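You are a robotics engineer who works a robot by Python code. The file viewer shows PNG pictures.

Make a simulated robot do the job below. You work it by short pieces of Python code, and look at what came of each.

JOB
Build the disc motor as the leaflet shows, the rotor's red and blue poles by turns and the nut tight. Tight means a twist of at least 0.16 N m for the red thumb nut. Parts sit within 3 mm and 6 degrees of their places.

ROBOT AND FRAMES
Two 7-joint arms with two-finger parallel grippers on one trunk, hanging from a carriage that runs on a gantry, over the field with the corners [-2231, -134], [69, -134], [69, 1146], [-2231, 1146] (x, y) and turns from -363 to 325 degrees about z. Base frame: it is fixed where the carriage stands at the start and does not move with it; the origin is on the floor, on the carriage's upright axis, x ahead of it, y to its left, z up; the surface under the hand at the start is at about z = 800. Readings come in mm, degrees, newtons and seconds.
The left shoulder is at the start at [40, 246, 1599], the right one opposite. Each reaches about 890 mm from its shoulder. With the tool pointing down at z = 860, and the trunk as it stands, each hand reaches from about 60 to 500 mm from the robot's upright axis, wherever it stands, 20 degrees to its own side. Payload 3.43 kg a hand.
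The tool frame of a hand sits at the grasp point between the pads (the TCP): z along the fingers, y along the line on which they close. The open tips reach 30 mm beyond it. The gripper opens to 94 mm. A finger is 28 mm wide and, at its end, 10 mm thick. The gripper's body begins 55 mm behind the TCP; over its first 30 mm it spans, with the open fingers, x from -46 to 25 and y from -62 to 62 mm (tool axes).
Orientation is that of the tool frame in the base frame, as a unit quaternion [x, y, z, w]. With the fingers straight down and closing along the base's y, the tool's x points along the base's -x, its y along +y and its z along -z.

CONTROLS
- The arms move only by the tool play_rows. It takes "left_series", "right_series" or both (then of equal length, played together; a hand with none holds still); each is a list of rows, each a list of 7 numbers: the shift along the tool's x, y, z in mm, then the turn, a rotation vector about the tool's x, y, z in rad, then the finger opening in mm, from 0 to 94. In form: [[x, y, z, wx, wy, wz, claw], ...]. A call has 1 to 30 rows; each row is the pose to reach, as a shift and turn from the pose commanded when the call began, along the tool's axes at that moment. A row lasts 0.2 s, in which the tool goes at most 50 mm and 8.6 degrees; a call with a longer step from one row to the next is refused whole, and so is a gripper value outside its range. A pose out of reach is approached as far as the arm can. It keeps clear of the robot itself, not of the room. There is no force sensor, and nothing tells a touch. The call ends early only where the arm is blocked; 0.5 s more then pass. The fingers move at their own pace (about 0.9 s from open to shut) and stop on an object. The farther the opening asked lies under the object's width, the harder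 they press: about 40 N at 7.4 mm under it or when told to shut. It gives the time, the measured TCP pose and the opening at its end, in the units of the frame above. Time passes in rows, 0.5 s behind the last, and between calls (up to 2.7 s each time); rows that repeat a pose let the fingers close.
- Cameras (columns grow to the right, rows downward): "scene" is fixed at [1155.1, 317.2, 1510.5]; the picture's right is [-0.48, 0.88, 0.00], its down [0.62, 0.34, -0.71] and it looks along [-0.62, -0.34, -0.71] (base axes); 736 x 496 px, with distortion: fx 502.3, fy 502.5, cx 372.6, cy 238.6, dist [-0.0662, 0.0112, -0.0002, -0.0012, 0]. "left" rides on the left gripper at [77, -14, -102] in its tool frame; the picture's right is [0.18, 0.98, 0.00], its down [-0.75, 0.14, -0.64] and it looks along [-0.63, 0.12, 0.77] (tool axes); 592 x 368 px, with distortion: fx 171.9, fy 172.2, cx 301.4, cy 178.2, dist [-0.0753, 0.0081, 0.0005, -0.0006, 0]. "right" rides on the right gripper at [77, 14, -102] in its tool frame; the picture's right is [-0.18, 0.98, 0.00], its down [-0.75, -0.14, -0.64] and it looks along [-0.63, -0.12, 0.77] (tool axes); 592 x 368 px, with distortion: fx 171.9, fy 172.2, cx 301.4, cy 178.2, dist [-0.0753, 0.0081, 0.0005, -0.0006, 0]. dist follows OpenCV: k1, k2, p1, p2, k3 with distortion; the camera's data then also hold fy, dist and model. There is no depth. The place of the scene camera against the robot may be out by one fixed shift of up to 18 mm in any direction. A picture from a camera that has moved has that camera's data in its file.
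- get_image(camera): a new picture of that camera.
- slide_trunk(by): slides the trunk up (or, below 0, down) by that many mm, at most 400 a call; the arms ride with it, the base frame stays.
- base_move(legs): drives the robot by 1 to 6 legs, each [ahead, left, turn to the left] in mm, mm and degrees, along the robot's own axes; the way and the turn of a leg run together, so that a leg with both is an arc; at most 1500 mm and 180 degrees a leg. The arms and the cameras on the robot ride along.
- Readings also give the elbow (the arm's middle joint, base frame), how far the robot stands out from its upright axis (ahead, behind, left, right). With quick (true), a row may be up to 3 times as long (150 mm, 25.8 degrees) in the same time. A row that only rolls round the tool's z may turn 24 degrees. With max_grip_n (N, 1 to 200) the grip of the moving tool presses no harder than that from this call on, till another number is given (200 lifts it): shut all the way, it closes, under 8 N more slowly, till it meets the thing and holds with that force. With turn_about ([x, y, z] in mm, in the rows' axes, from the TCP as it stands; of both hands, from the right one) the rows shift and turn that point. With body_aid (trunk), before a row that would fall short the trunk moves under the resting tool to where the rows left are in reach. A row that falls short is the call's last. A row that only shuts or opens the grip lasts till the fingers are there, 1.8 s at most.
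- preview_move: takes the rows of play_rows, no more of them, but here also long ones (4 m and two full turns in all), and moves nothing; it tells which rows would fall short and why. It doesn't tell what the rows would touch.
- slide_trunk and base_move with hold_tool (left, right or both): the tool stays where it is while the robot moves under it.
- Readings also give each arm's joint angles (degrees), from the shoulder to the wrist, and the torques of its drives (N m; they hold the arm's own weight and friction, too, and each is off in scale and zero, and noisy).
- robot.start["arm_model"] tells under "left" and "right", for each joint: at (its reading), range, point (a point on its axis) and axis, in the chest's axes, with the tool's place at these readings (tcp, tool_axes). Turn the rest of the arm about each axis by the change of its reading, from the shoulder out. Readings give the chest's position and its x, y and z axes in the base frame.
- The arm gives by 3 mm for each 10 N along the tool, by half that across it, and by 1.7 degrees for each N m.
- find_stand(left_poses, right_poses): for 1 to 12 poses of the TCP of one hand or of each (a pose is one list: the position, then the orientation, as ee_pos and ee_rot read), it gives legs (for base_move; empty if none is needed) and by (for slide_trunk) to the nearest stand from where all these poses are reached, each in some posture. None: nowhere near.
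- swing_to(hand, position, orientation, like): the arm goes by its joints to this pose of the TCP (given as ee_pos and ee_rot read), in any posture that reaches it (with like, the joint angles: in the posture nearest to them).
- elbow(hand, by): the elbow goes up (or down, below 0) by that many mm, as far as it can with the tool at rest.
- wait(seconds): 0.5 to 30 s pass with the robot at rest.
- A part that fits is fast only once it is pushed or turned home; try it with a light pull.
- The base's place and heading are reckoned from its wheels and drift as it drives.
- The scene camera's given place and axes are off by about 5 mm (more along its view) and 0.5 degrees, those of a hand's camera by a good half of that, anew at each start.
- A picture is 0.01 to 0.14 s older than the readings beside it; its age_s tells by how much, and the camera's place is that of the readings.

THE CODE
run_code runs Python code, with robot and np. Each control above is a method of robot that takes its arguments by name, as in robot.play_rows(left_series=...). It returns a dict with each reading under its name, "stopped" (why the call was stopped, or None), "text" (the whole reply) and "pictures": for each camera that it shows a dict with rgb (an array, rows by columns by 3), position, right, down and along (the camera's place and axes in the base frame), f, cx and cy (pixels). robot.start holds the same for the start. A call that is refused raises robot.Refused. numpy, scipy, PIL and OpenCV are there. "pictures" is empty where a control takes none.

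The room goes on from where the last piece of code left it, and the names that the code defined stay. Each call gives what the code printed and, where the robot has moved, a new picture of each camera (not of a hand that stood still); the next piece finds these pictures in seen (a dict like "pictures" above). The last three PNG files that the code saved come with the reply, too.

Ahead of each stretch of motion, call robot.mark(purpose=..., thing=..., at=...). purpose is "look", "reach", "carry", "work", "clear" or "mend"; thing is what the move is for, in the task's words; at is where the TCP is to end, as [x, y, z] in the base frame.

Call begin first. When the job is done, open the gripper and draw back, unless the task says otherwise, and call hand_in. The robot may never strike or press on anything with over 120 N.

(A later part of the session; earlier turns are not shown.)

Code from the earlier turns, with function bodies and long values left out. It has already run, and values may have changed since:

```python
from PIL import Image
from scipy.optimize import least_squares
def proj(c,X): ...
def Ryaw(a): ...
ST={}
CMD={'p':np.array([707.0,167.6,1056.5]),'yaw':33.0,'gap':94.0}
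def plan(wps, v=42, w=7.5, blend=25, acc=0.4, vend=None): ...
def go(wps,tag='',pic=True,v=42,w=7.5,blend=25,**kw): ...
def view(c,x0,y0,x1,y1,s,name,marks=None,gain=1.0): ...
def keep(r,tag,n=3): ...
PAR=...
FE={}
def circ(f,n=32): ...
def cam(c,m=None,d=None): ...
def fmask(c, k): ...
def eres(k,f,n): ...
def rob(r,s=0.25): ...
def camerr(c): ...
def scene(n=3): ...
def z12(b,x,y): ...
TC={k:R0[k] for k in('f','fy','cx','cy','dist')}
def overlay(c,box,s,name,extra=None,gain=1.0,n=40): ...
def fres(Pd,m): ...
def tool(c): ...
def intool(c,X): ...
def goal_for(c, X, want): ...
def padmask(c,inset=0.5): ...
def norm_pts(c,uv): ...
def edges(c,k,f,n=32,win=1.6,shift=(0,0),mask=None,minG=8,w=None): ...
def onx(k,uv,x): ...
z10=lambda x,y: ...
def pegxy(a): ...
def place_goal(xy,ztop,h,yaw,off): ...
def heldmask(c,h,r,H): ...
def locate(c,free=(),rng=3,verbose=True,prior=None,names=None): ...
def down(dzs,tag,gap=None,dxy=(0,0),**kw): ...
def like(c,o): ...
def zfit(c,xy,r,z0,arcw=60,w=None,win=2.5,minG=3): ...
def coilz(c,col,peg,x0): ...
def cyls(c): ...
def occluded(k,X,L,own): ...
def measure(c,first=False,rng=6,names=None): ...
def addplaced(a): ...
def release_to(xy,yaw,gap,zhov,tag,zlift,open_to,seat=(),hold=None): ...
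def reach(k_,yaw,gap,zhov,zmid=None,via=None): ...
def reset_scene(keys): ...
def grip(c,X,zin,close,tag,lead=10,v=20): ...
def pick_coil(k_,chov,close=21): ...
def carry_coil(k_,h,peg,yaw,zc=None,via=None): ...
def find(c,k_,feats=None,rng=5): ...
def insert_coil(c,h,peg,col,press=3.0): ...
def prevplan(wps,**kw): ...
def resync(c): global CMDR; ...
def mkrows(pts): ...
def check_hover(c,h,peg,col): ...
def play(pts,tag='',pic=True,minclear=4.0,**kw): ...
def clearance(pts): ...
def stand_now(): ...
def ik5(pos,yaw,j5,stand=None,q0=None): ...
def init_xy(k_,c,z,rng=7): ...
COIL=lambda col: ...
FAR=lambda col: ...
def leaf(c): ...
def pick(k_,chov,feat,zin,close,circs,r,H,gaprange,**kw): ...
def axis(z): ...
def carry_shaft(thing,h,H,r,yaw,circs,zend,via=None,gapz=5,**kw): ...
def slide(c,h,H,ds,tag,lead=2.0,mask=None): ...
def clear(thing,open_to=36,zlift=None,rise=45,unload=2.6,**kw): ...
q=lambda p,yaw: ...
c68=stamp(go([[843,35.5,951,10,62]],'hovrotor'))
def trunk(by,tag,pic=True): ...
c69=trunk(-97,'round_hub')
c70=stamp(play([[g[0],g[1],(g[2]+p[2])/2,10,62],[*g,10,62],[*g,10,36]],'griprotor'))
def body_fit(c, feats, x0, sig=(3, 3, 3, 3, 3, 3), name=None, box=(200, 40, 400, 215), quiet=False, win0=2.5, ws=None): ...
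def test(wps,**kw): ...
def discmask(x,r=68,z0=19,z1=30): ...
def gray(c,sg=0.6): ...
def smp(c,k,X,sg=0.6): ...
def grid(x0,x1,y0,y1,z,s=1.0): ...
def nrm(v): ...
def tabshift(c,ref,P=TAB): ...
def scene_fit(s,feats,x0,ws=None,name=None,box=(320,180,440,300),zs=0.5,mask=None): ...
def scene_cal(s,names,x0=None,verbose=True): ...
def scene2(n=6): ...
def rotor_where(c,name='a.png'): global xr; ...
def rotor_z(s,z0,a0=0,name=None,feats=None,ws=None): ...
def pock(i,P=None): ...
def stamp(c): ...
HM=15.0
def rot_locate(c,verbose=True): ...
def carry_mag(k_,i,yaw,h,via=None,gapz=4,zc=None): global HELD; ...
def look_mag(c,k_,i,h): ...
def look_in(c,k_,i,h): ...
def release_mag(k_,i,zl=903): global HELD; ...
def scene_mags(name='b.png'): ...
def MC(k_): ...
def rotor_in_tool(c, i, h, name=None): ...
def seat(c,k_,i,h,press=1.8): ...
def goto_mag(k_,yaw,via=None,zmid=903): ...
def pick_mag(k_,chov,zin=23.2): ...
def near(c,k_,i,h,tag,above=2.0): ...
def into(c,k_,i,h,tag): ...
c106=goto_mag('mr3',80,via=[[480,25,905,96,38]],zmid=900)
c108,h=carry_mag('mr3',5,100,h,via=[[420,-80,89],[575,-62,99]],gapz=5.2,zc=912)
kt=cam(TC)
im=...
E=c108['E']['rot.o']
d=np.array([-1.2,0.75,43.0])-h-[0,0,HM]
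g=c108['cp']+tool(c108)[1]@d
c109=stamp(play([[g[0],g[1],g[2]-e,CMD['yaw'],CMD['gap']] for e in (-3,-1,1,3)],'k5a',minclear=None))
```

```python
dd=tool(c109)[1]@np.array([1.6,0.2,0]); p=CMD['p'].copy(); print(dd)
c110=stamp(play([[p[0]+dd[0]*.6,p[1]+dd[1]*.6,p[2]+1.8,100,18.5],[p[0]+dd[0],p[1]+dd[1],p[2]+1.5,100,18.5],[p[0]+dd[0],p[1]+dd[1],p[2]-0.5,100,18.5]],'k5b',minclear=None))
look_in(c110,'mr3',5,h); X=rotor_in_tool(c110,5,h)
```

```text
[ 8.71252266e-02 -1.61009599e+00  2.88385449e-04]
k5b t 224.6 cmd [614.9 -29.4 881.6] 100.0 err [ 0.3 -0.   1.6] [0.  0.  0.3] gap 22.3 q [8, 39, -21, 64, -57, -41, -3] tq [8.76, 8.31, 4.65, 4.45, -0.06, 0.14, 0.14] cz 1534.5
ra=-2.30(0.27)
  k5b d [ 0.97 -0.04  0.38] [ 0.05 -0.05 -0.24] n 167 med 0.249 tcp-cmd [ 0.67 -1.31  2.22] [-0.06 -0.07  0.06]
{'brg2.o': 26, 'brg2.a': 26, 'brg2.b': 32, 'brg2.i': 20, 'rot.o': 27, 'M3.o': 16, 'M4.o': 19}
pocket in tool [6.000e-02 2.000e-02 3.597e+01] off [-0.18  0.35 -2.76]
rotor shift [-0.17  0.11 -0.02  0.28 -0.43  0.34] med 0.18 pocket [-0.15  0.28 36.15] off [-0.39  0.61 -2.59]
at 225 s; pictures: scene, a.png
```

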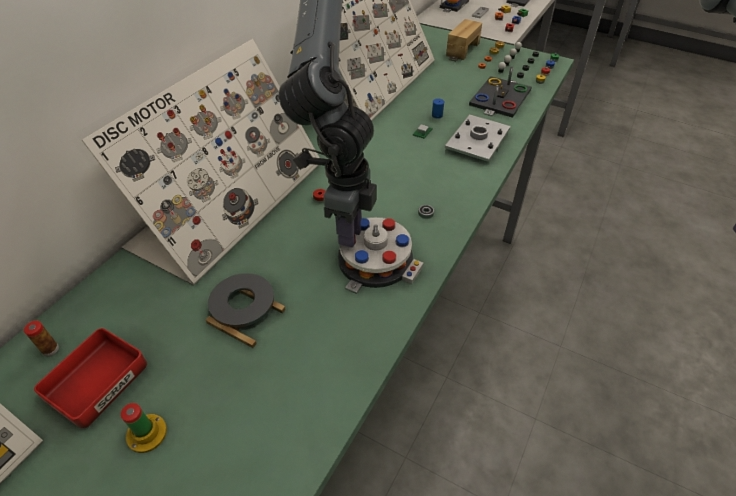

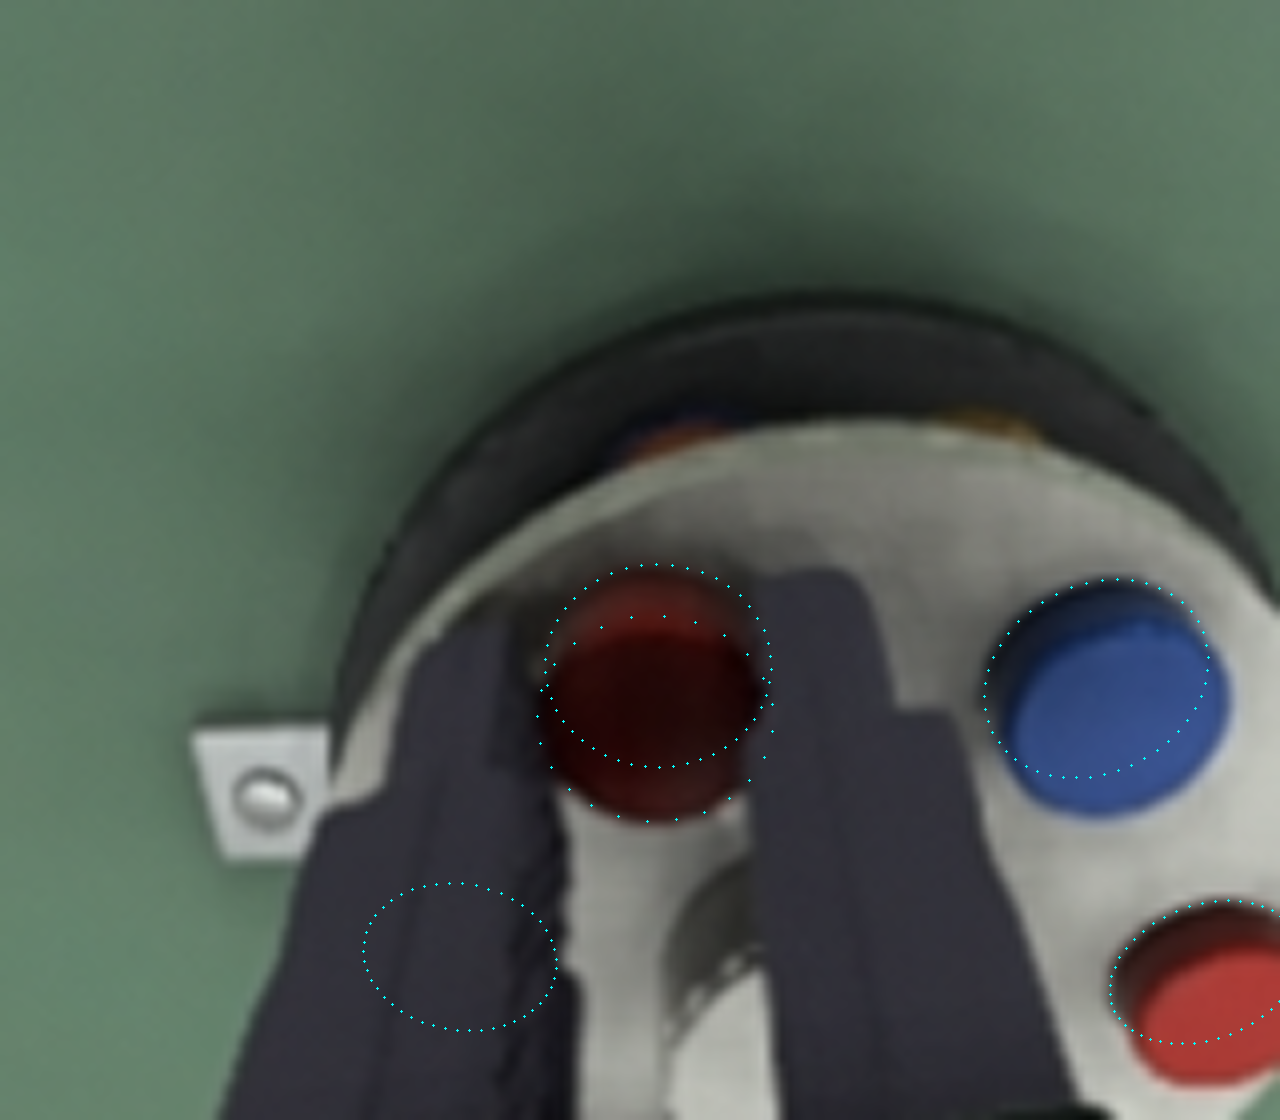

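```python
c111=seat(c110,'mr3',5,h,press=2.0)
release_mag('mr3',5,zl=925)
c112=stamp(keep(ST,'all mags')); rot_locate(c112)
overlay(c112,(200,40,420,220),6,'a.png')
scene_mags()
```

```text
rotor shift [-0.17  0.11 -0.02  0.28 -0.43  0.34] med 0.18 pocket [-0.15  0.28 36.15] off [-0.39  0.61 -2.59]
seat5 t 225.3 cmd [614.9 -29.4 876.2] 100.0 err [ 1.3 -1.2  4.4] [-0.09  0.07  0.39] gap 22.4 q [9, 39, -21, 62, -56, -41, -3] tq [8.26, 8.73, 4.54, 3.6, 0.15, 0.12, 0.12] cz 1534.6
ra=-2.04(0.27)
  seat5 d [-0.12  0.42  0.6 ] [ 0.08  0.07 -0.11] n 161 med 0.257 tcp-cmd [ 0.52 -0.79  3.62] [-0.08 -0.    0.17]
{'brg2.o': 24, 'brg2.a': 24, 'brg2.b': 28, 'brg2.i': 20, 'rot.o': 30, 'M3.o': 13, 'M4.o': 21}
pocket in tool [ 0.54 -0.29 31.97] off [ 0.3   0.04 -6.77]
rotor shift [-0.04 -0.26 -0.08 -0.11 -0.47  0.54] med 0.25 pocket [ 0.5  -0.08 32.23] off [ 0.25  0.25 -6.51]
depth 6.51
clear t 227.5 cmd [614.9 -29.4 925. ] 100.0 err [1.3 1.2 2.9] [-0.16 -0.01  0.3 ] gap 29.7 q [7, 42, -17, 72, -66, -43, 6] tq [8.77, 9.18, 5.9, 3.8, -0.1, 0.18, 0.13] cz 1534.5
ra=-2.15(0.18)
  all mags d [-0.41 -0.51 -0.36] [ 0.04  0.08 -0.17] n 251 med 0.259 tcp-cmd [ 0.4  -0.29  2.  ] [-0.18 -0.01  0.06]
{'brg2.o': 32, 'brg2.a': 32, 'brg2.b': 32, 'brg2.i': 20, 'rot.o': 42, 'M3.o': 13, 'M4.o': 25, 'M1.o': 27, 'M5.o': 27}
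on axis: z 868.18 side [-0.08  0.15] angle -2.15
at 227 s; pictures: scene, right, a.png, b.png
```

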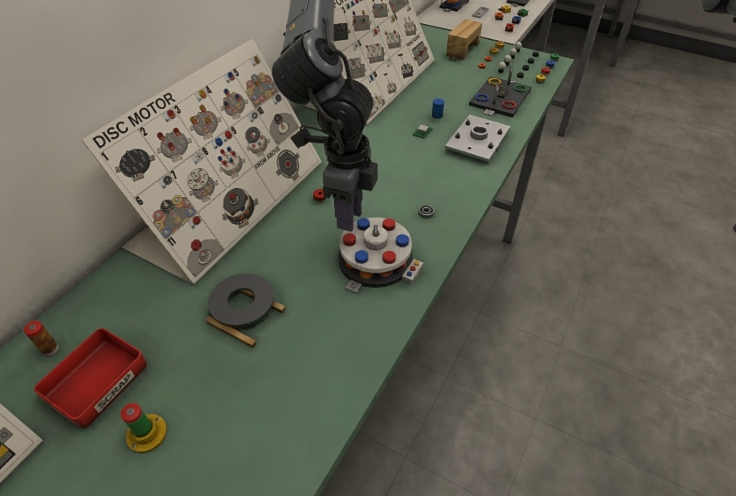

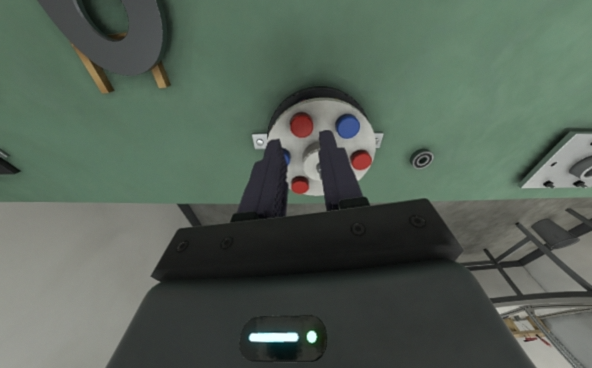

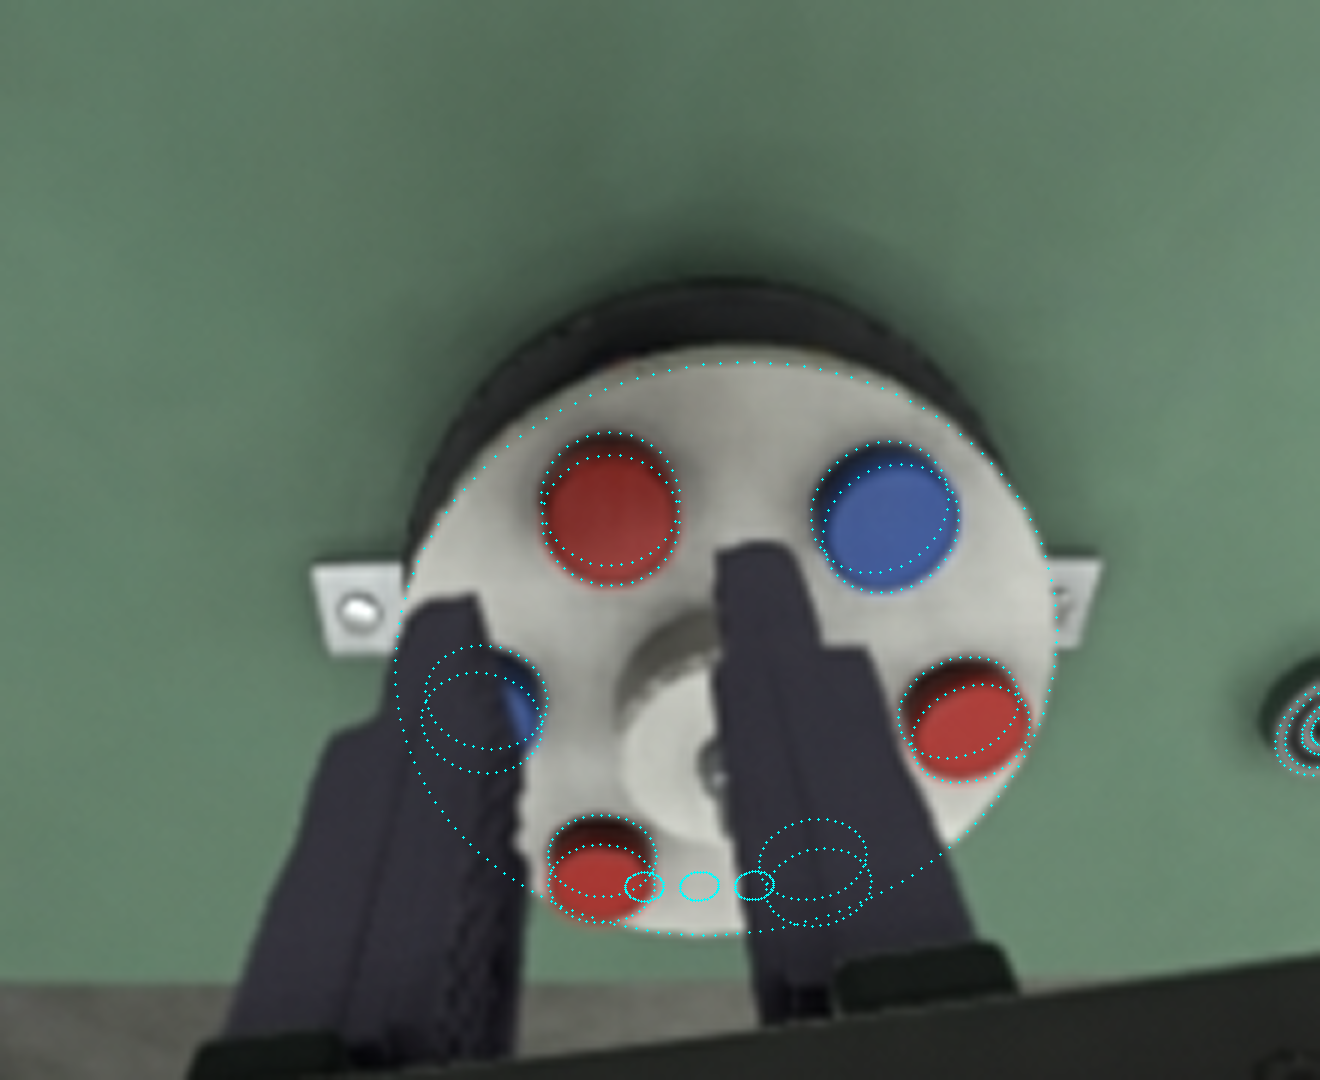

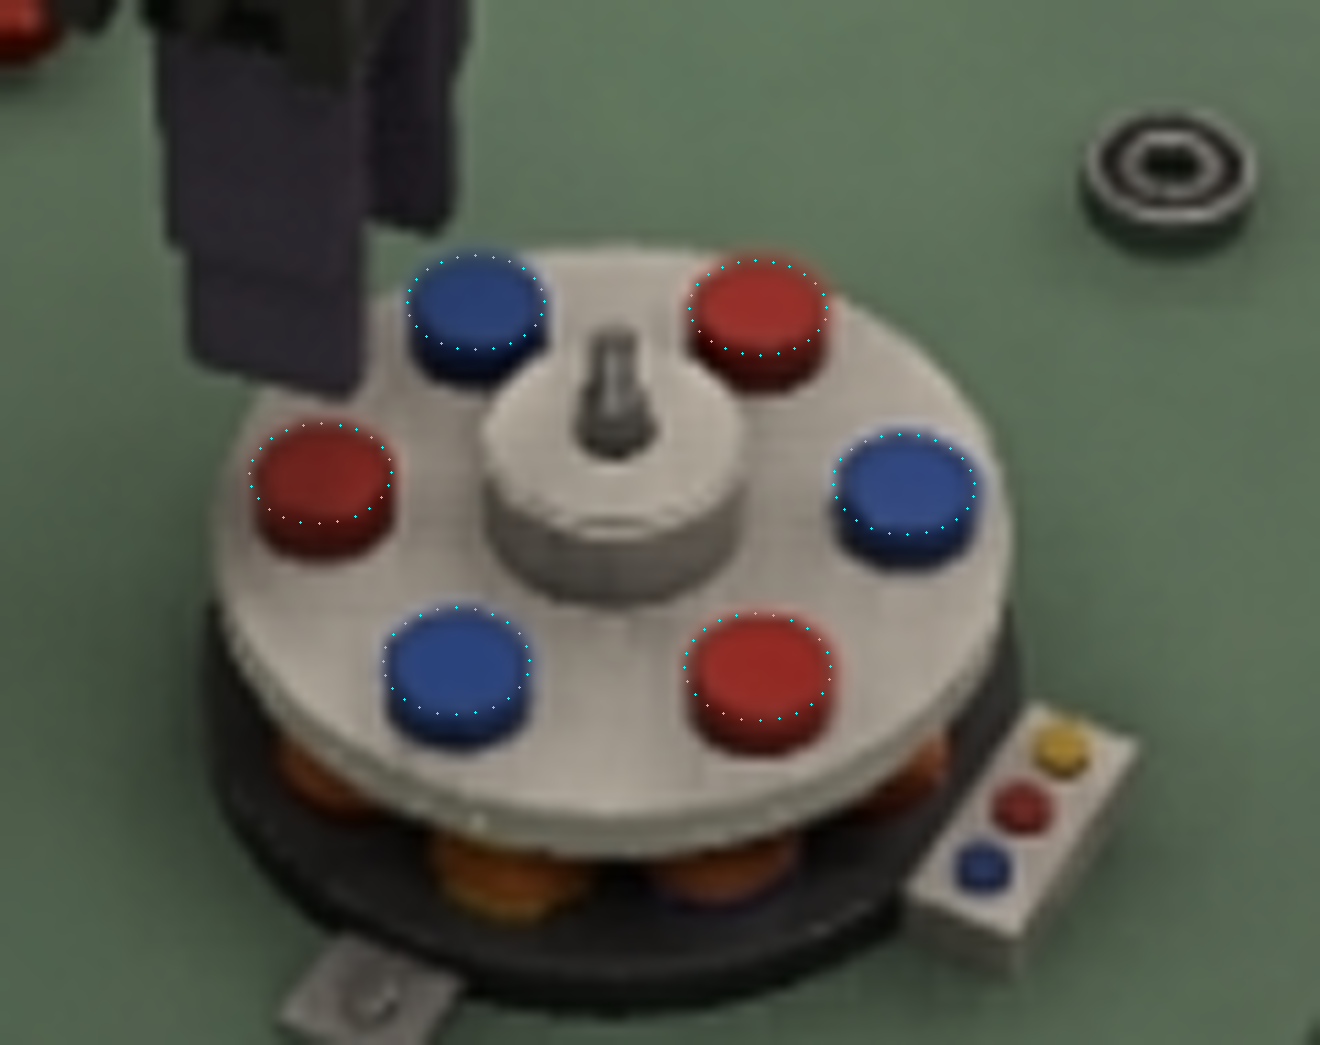

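```python
rx,ry=PAR['ringx'],PAR['ringy']
def ringview(c,box,s,name,gain=2.2,t=6,ri=22.5):
    k=cam(c); m=[proj(k,circ((rx,ry,z,r),n)) for z,r,n in((PAR['zri'],56,120),(PAR['zri']-t,56,60),(PAR['zri'],ri,48),(PAR['zri']-t,ri,24))]
    return view(c,*box,s,name,np.vstack(m),gain)
ringview(c70,(0,30,200,180),7,'a.png')
view(c70,0,30,200,180,7,'b.png',None,2.2)
ringview(c109,(0,0,170,110),8,'c.png');None
```

```text
at 227 s; pictures: a.png, b.png, c.png
```

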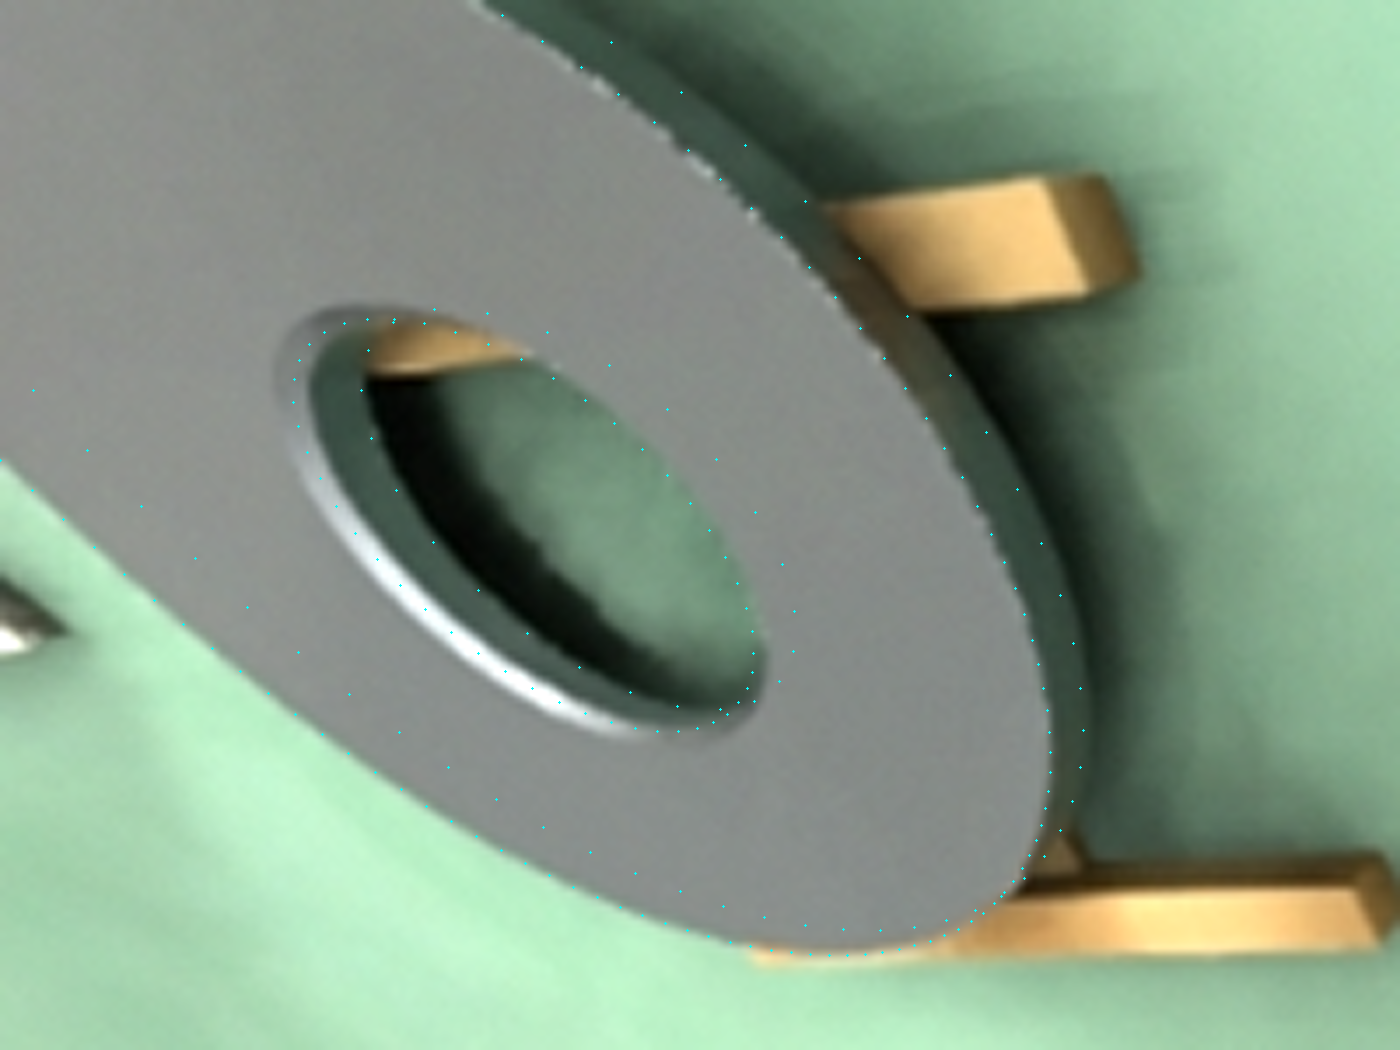

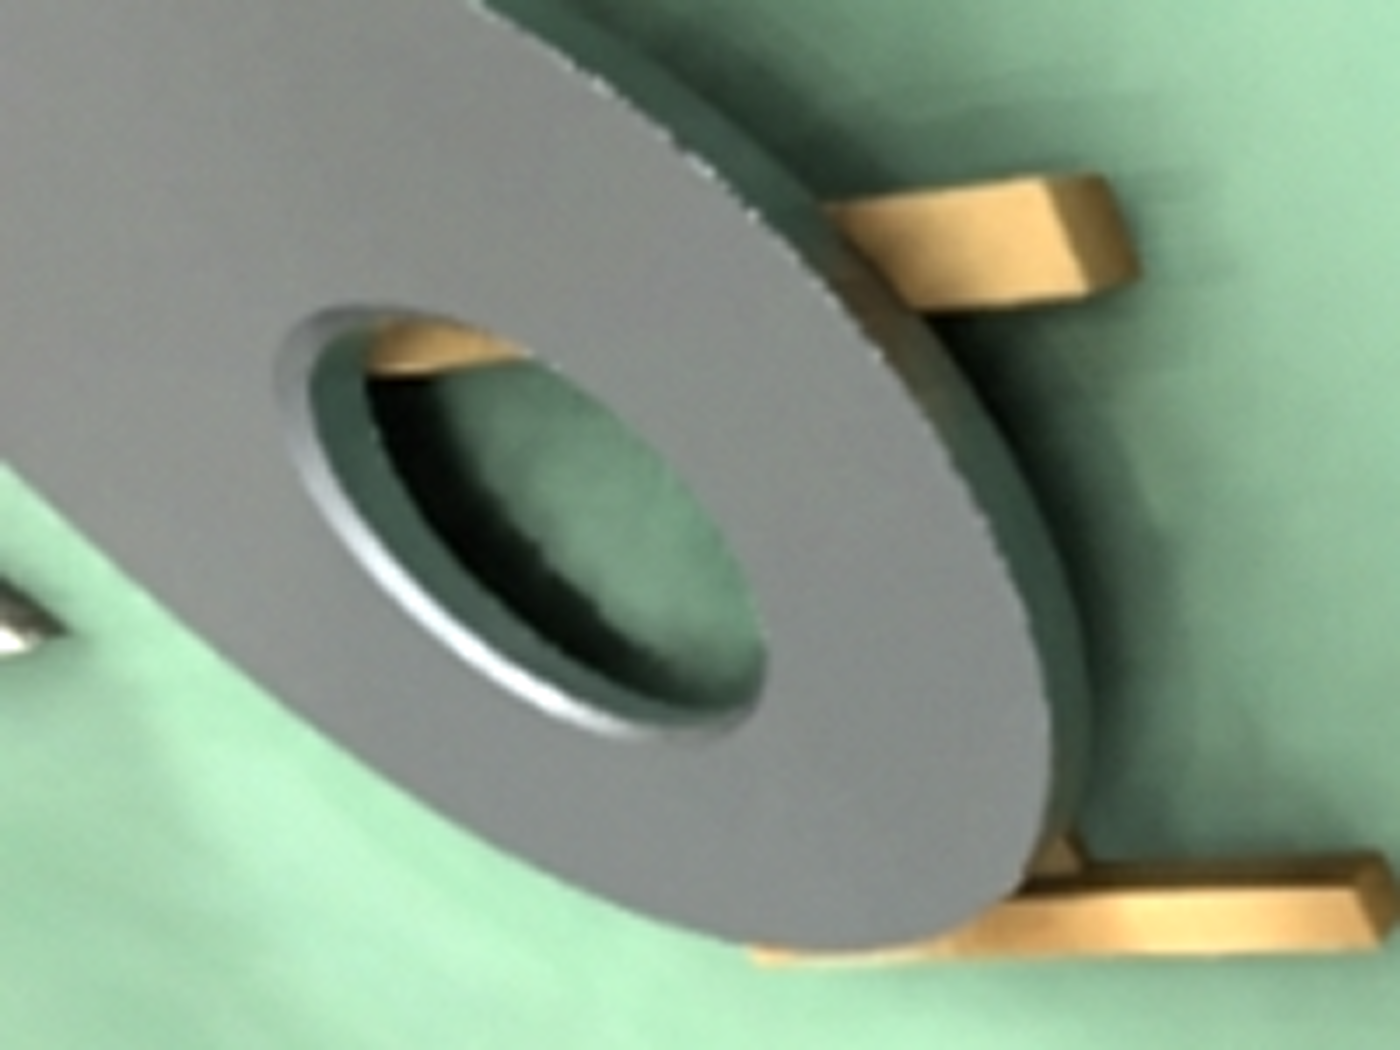

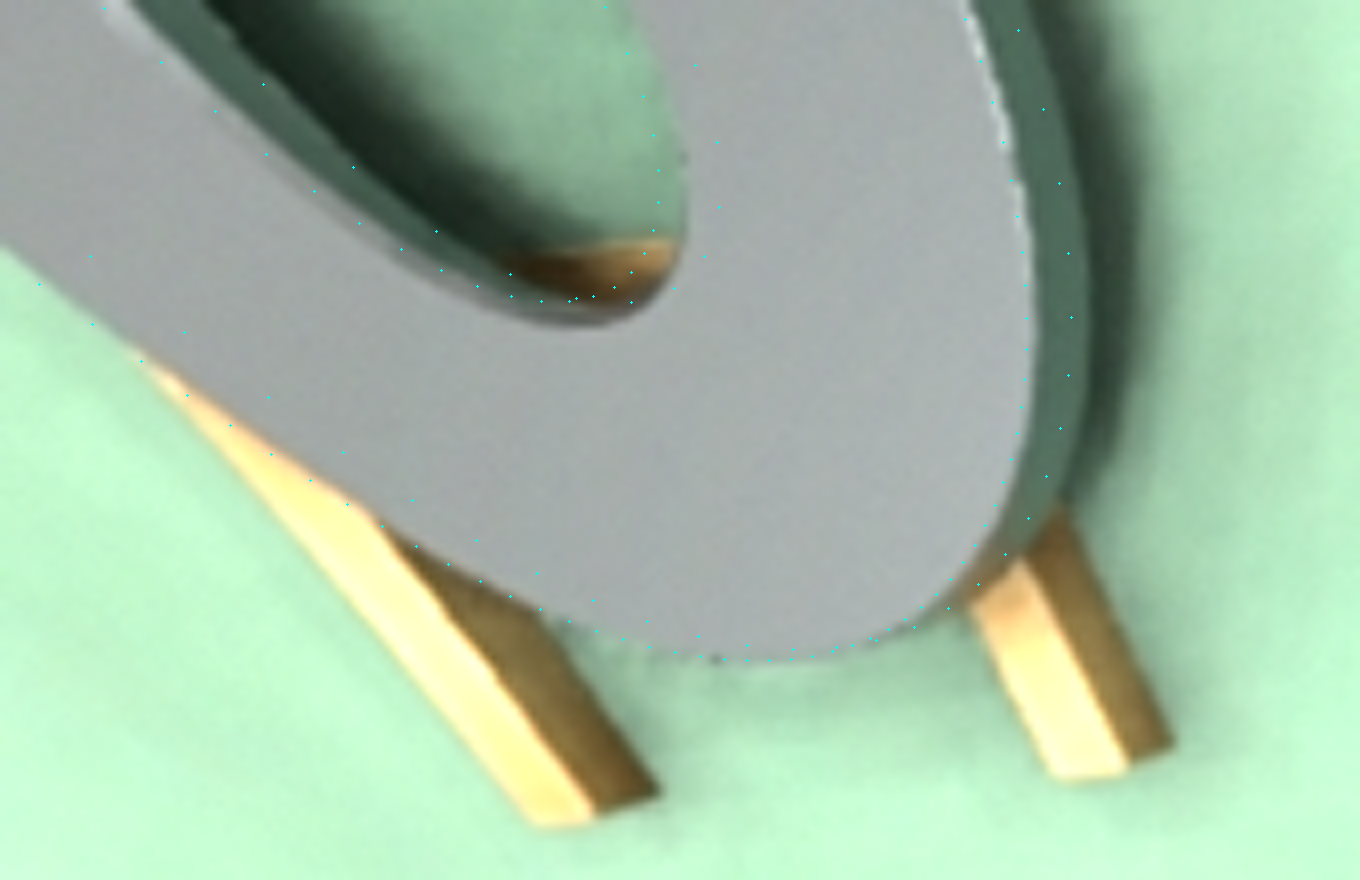

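```python
V=[c68,c69,c70,c109,c110,c111,c112,c108]
def arc_edges(c,f,side,w,win=2.2,n=72,half=55,minG=1.5):
    k=cam(c); a0=np.degrees(np.arctan2(*(k['position'][:2]-f[:2])[::-1]))+(180 if side=='far' else 0)
    e=edges(c,k,f,n,win=win,w=w,minG=minG,mask=fmask(c,k))
    if e is None: return None
    ok=np.abs((e['idx']*360/n-a0+180)%360-180)<half
    return norm_pts(c,e['uv'][ok]) if ok.sum()>4 else None
x=np.array([rx,ry,819.7,56.0,812.5,24.5,22.3,817.5,813.0]); 
def FS(x): return {'of':((x[0],x[1],x[2],x[3]),'far',None,90),'on':((x[0],x[1],x[2],x[3]),'near',[-1,-1,-1],90),'ob':((x[0],x[1],x[4],x[3]),'near',[-1,-1,-1],35),
  'cn':((x[0],x[1],x[2],x[5]),'near',None,60),'cb':((x[0],x[1],x[7],x[6]),'far',[1,1,1],70),'hb':((x[0],x[1],x[8],x[6]),'far',[1,1,1],45)}
for it in range(3):
    L=[]
    for j,c in enumerate(V):
        for n,(f,side,w,half) in FS(x).items():
            N=arc_edges(c,np.array(f),side,w,win=2.2 if it==0 else 1.5,half=half)
            if N is not None: L.append((j,n,N))
    def fr(p):
        F=FS(p); D=p[9:].reshape(-1,2); out=[]
        for j,n,N in L:
            f=np.array(F[n][0]); f[:2]+=D[j]; out.append(0.5*rob(eres(cam(V[j]),f,N),0.4))
        return np.concatenate(out+[p[9:]/0.7,[(p[2]-819.7)/0.4]])
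    s_=least_squares(fr,np.r_[x[:9],np.zeros(2*len(V))]); x=s_.x; sd=np.sqrt(np.diag(np.linalg.inv(s_.jac.T@s_.jac)))
    print(x[:9].round(2),sd[:9].round(2),len(L))
k=cam(c70); F=FS(x)
view(c70,20,50,180,170,8,'a.png',np.vstack([proj(k,circ(np.array(F[n][0])+[*x[13:15],0,0],72)) for n in F]),2.2);None
```

```text
[ 800.91 -138.09  819.59   56.03  812.16   23.96   22.55  818.23  812.87] [0.32 0.3  0.26 0.12 0.3  0.11 0.24 0.34 0.34] 39
[ 800.91 -138.13  819.55   56.06  812.14   23.89   22.61  818.17  812.82] [0.32 0.3  0.26 0.12 0.3  0.11 0.25 0.34 0.34] 38
[ 800.91 -138.13  819.55   56.05  812.15   23.89   22.6   818.18  812.83] [0.32 0.3  0.26 0.12 0.3  0.11 0.25 0.34 0.34] 37
at 227 s; pictures: a.png
```

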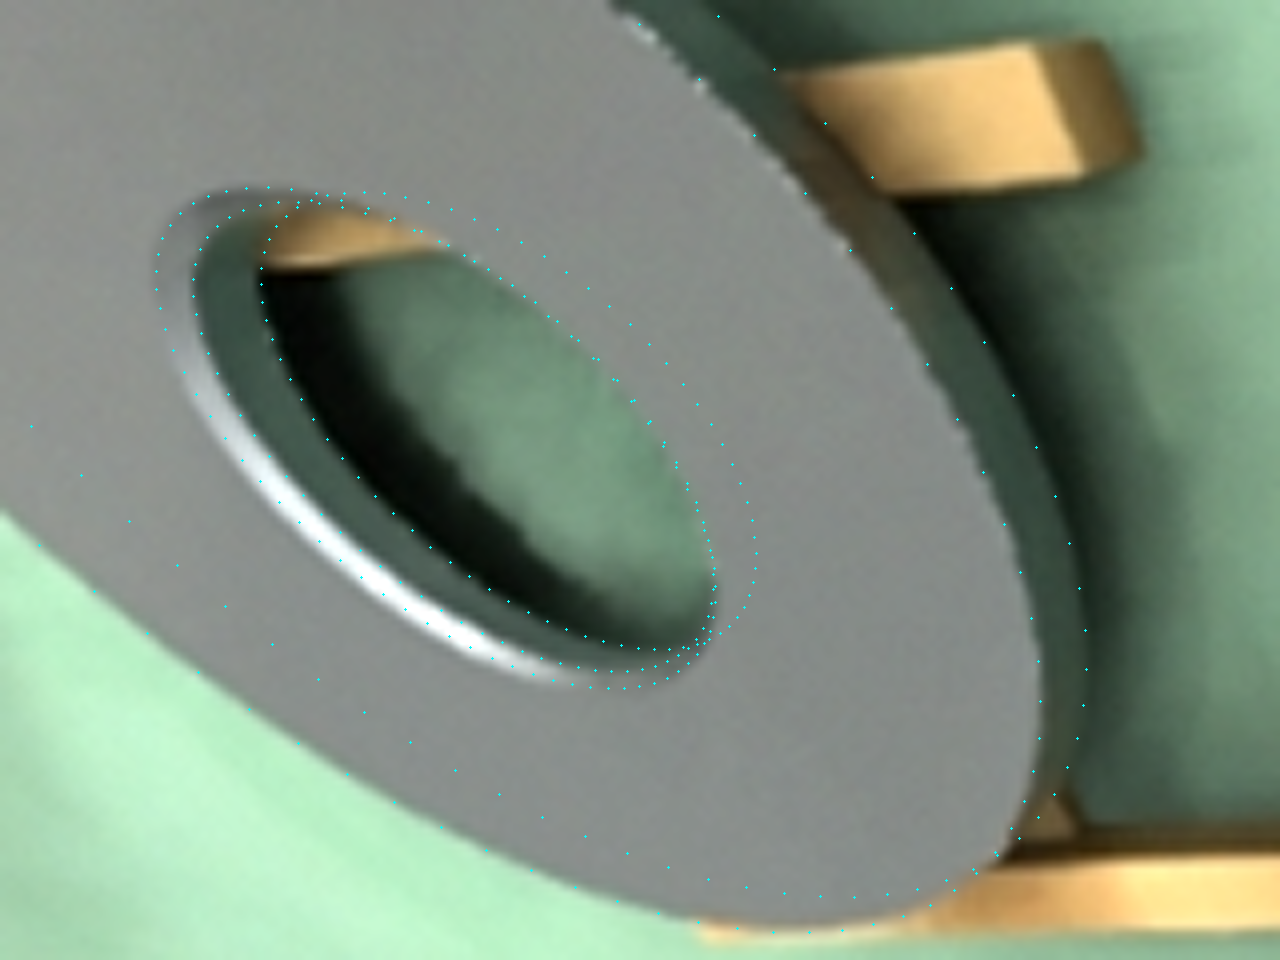

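```python
PAR.update(ringx=800.91,ringy=-138.1,zri=819.6,rio=56.05,rii=23.9)
DG=36.8
def ring_tcp(xy,yaw): return np.array(xy)+(Ryaw(yaw)@[0,DG,0])[:2]
for yaw in (90,100):
    t=ring_tcp((PAR['ringx'],PAR['ringy']),yaw); ta=ring_tcp(axis(0)[:2],110); print(yaw,t,ta)
    for z in (915,930,945,960):
        print(z,test([[*t,z+20,yaw,49],[*t,z,yaw,49]])[1][:110])
    print('back',test([[*t,965,yaw,49],[*t,940,yaw,49],[*ta,950,110,49],[*ta,905,110,49]])[1])
ik5((764,-138,940),90,-60)
```

```text
90 [ 764.11 -138.1 ] [558.59939382  -0.8421409 ]
915 every row is in reach
930 every row is in reach
945 every row is in reach
960 every row is in reach
back every row is in reach
100 [ 764.66907469 -144.49025294] [558.59939382  -0.8421409 ]
915 every row is in reach
930 every row is in reach
945 every row is in reach
960 every row is in reach
back every row is in reach
[ 764 -138  940] 90 q [ 41.  39. -16.  11. -53. -36. -33.] err 0.7 elbow [ 508. -119. 1350.] J5 [ 738. -177. 1193.] J6 [ 763. -138. 1130.]
at 227 s; pictures: scene
```

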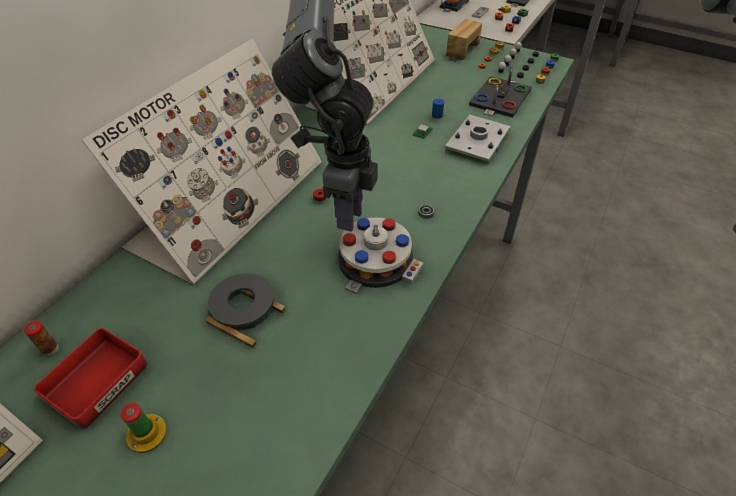

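```python
yawG=92; t=ring_tcp((PAR['ringx'],PAR['ringy']),yawG)
robot.mark(purpose='reach',thing='grey steel ring',at=[*t,844])
tr=plan([[t[0]-1.5,t[1],954,yawG,49]]); tr[:,4]=30; tr[1:,4]=49
play(tr,'outring',pic=False)
c113=trunk(-90,'hovring')
FE['ring.i']=lambda P:(P['ringx'],P['ringy'],P['zri']-1.4,22.55)
locate(c113,['ringx','ringy'],prior={'ringx':1.5,'ringy':1.5})
print({n:len(e['uv']) for n,e in c113['E'].items()})
print('ring top centre in tool',intool(c113,FE['ring.o'](PAR)).round(2))
overlay(c113,(130,20,430,230),4,'a.png',gain=1.5);None
```

```text
outring t 229.3 cmd [ 762.6 -139.4  954. ] 92.0 err [4.  1.7 2.5] [ 0.08 -0.08  0.11] gap 48.6 q [38, 42, -20, 19, -59, -34, -25] tq [12.75, 11.59, 2.31, 3.35, -0.01, 0.02, 0.22] cz 1534.5
hovring t 230.9 chest [62.4, 130.1, 1444.5] dz -90.0 tcp moved [ -1.9  -1.3 -88.9] err [2.1 0.4 3.6] tq [13.1, 11.23, 2.52, 2.66, 0.13, 0.18, 0.18] gap 48.6
ringx=801.36(0.50) ringy=-137.57(0.53)
  hovring d [ 0.85 -0.1   0.26] [-0.04 -0.13 -0.02] n 142 med 0.237 tcp-cmd [ 2.56 -0.46  2.95] [ 0.04 -0.14  0.16]
{'ring.o': 71, 'rot.o': 28, 'M3.o': 14, 'M4.o': 28}
ring top centre in tool [ -0.88 -36.1   47.44]
at 231 s; pictures: scene, right, left, a.png
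```

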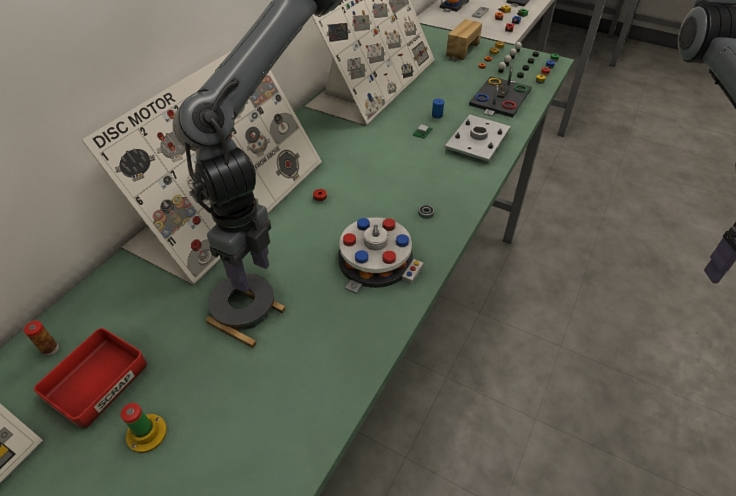

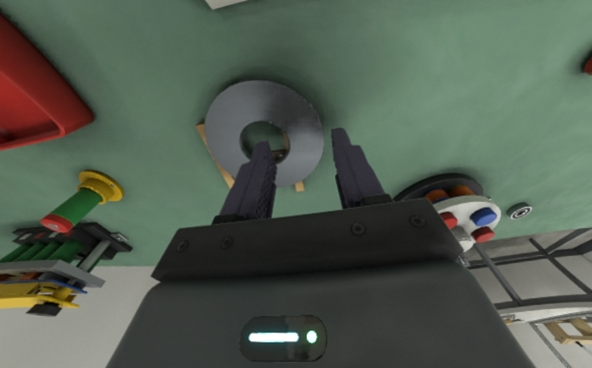

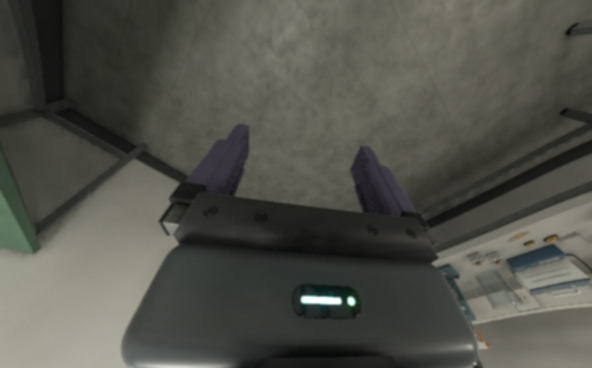

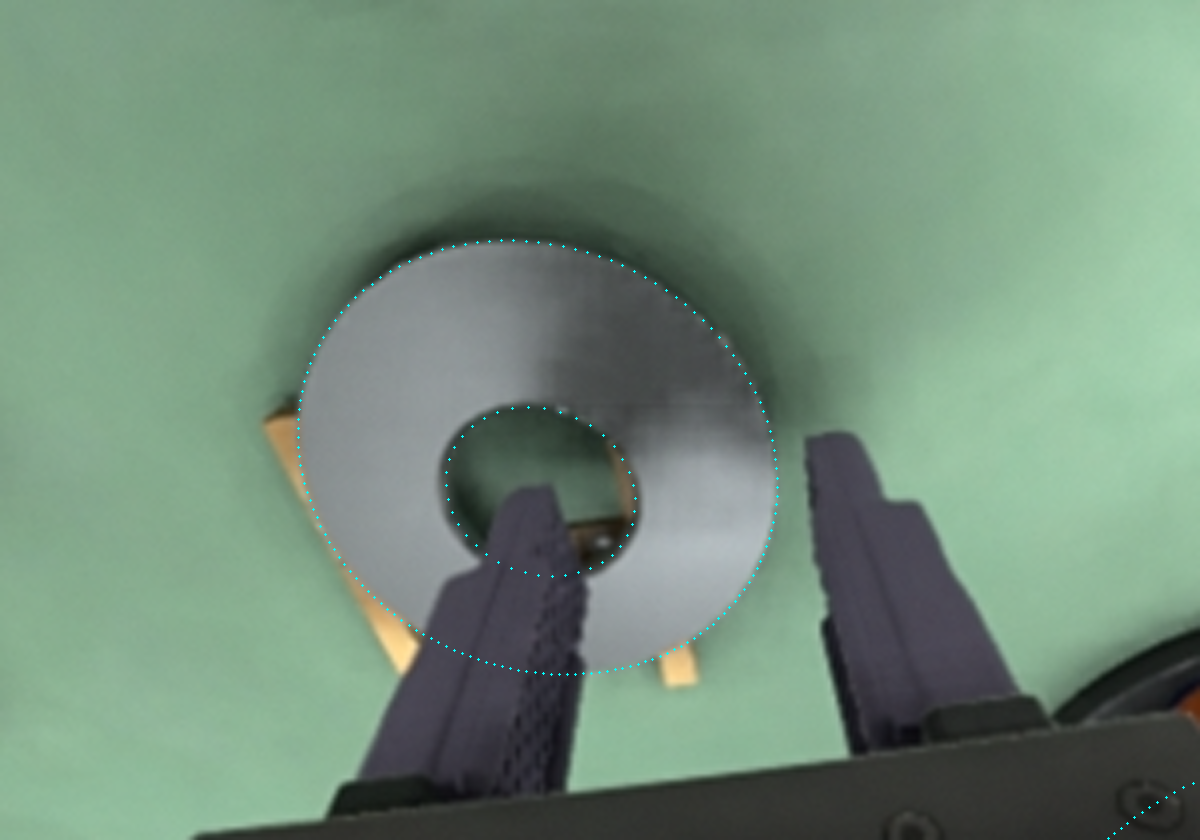

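```python
RG=[(0,0,0,56.05),(0,0,0,23.9)]
g=goal_for(c113,FE['ring.o'](PAR),[0,-37.1,24.3])
c114=stamp(go([[g[0],g[1],g[2]+12,yawG,49],[*g,yawG,49]],'inring',v=16,blend=6))
locate(c114,['ringx','ringy'],prior={'ringx':0.3,'ringy':0.3}); e=intool(c114,FE['ring.o'](PAR)); print(e.round(2))
xg=body_fit(c114,RG,[*e,0,0,0],sig=(2,2,2,0.15,0.15,0.01),name='a.png',box=(170,70,370,215))
```

```text
inring t 232.2 cmd [ 761.7 -138.5  840.9] 92.0 err [1.6 3.6 3.4] [ 0.24 -0.08  0.27] gap 48.6 q [40, 38, -9, 10, -48, -40, -42] tq [12.49, 9.41, 1.03, 4.2, 0.1, 0.33, 0.22] cz 1444.5
ringx=801.52(0.26) ringy=-137.77(0.26)
  inring d [ 0.38  0.96 -0.39] [-0.03 -0.09 -0.03] n 156 med 0.26 tcp-cmd [1.57 1.82 2.88] [ 0.15 -0.08  0.14]
[  2.56 -38.19  24.18]
in hand [  2.49 -38.31  24.53   0.06   0.    -0.  ] sd [0.08 0.12 0.19 0.13 0.14 0.01] n 105 med 0.299
at 232 s; pictures: scene, right, a.png
```

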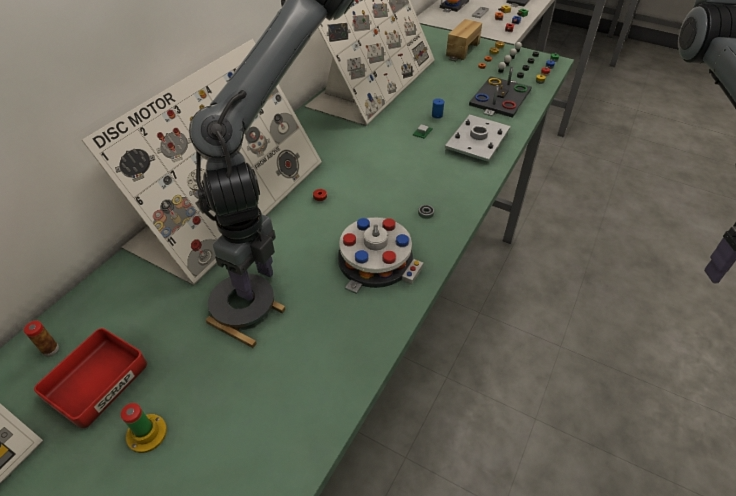

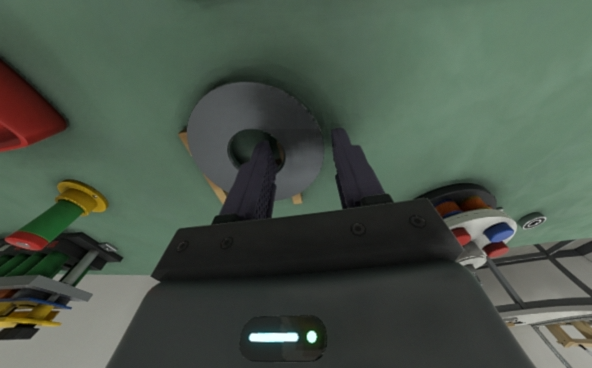

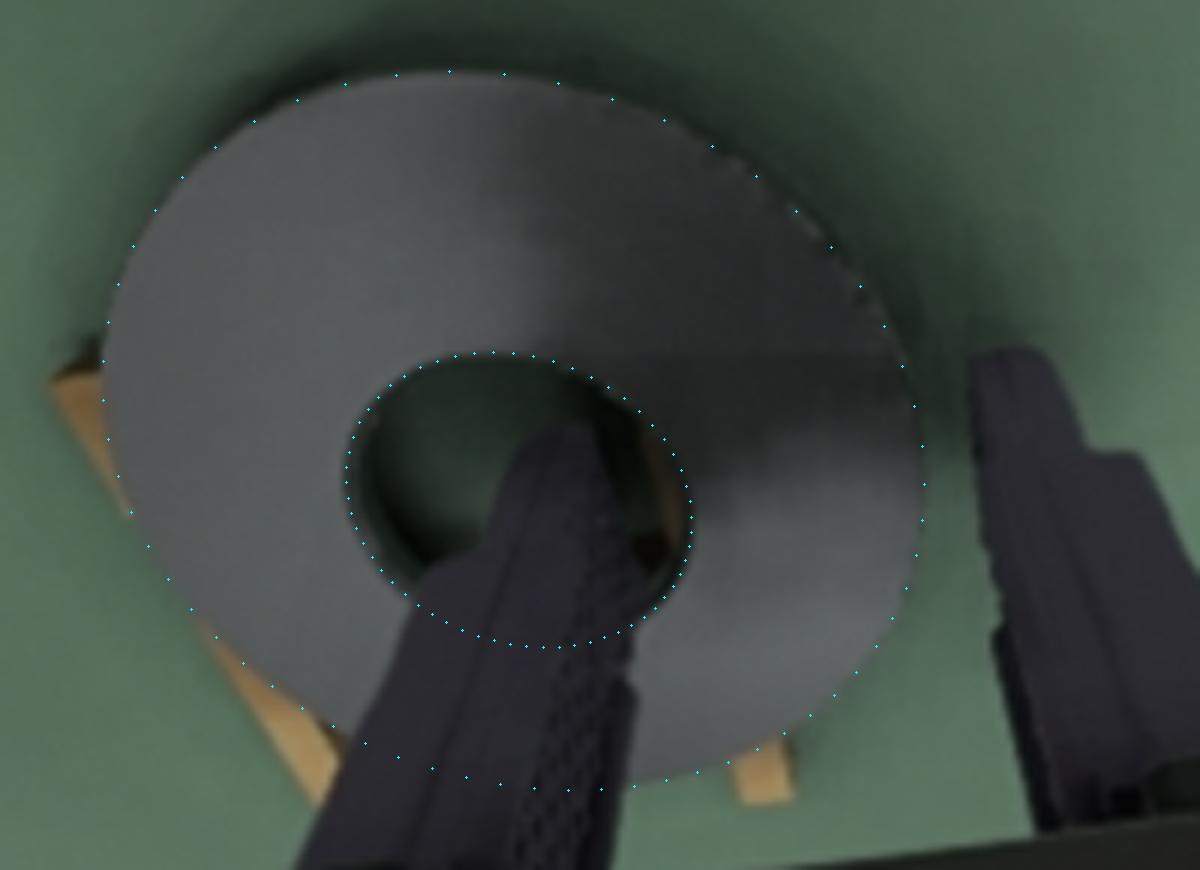

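```python
g=c114['cp']+tool(c114)[1]@np.array([2.2,-1.1,0.5])
c115=stamp(play([[*g,yawG,49],[*g,yawG,28]],'gripring'))
xg=body_fit(c115,RG,[0,-37.1,23.8,0,0,0],sig=(2,2,1,0.3,0.3,0.01),name='a.png',box=(170,70,370,215))
```

```text
gripring t 233.0 cmd [ 762.8 -140.7  840.4] 92.0 err [2.5 2.3 1.9] [ 0.08 -0.08  0.11] gap 37.0 q [40, 38, -7, 9, -47, -42, -44] tq [13.09, 9.18, 1.45, 4.8, -0.1, 0.28, 0.25] cz 1444.7
in hand [ -1.57 -37.53  23.     0.23  -0.09   0.  ] sd [0.09 0.14 0.21 0.2  0.22 0.01] n 91 med 0.201
at 233 s; pictures: scene, right, a.png
```

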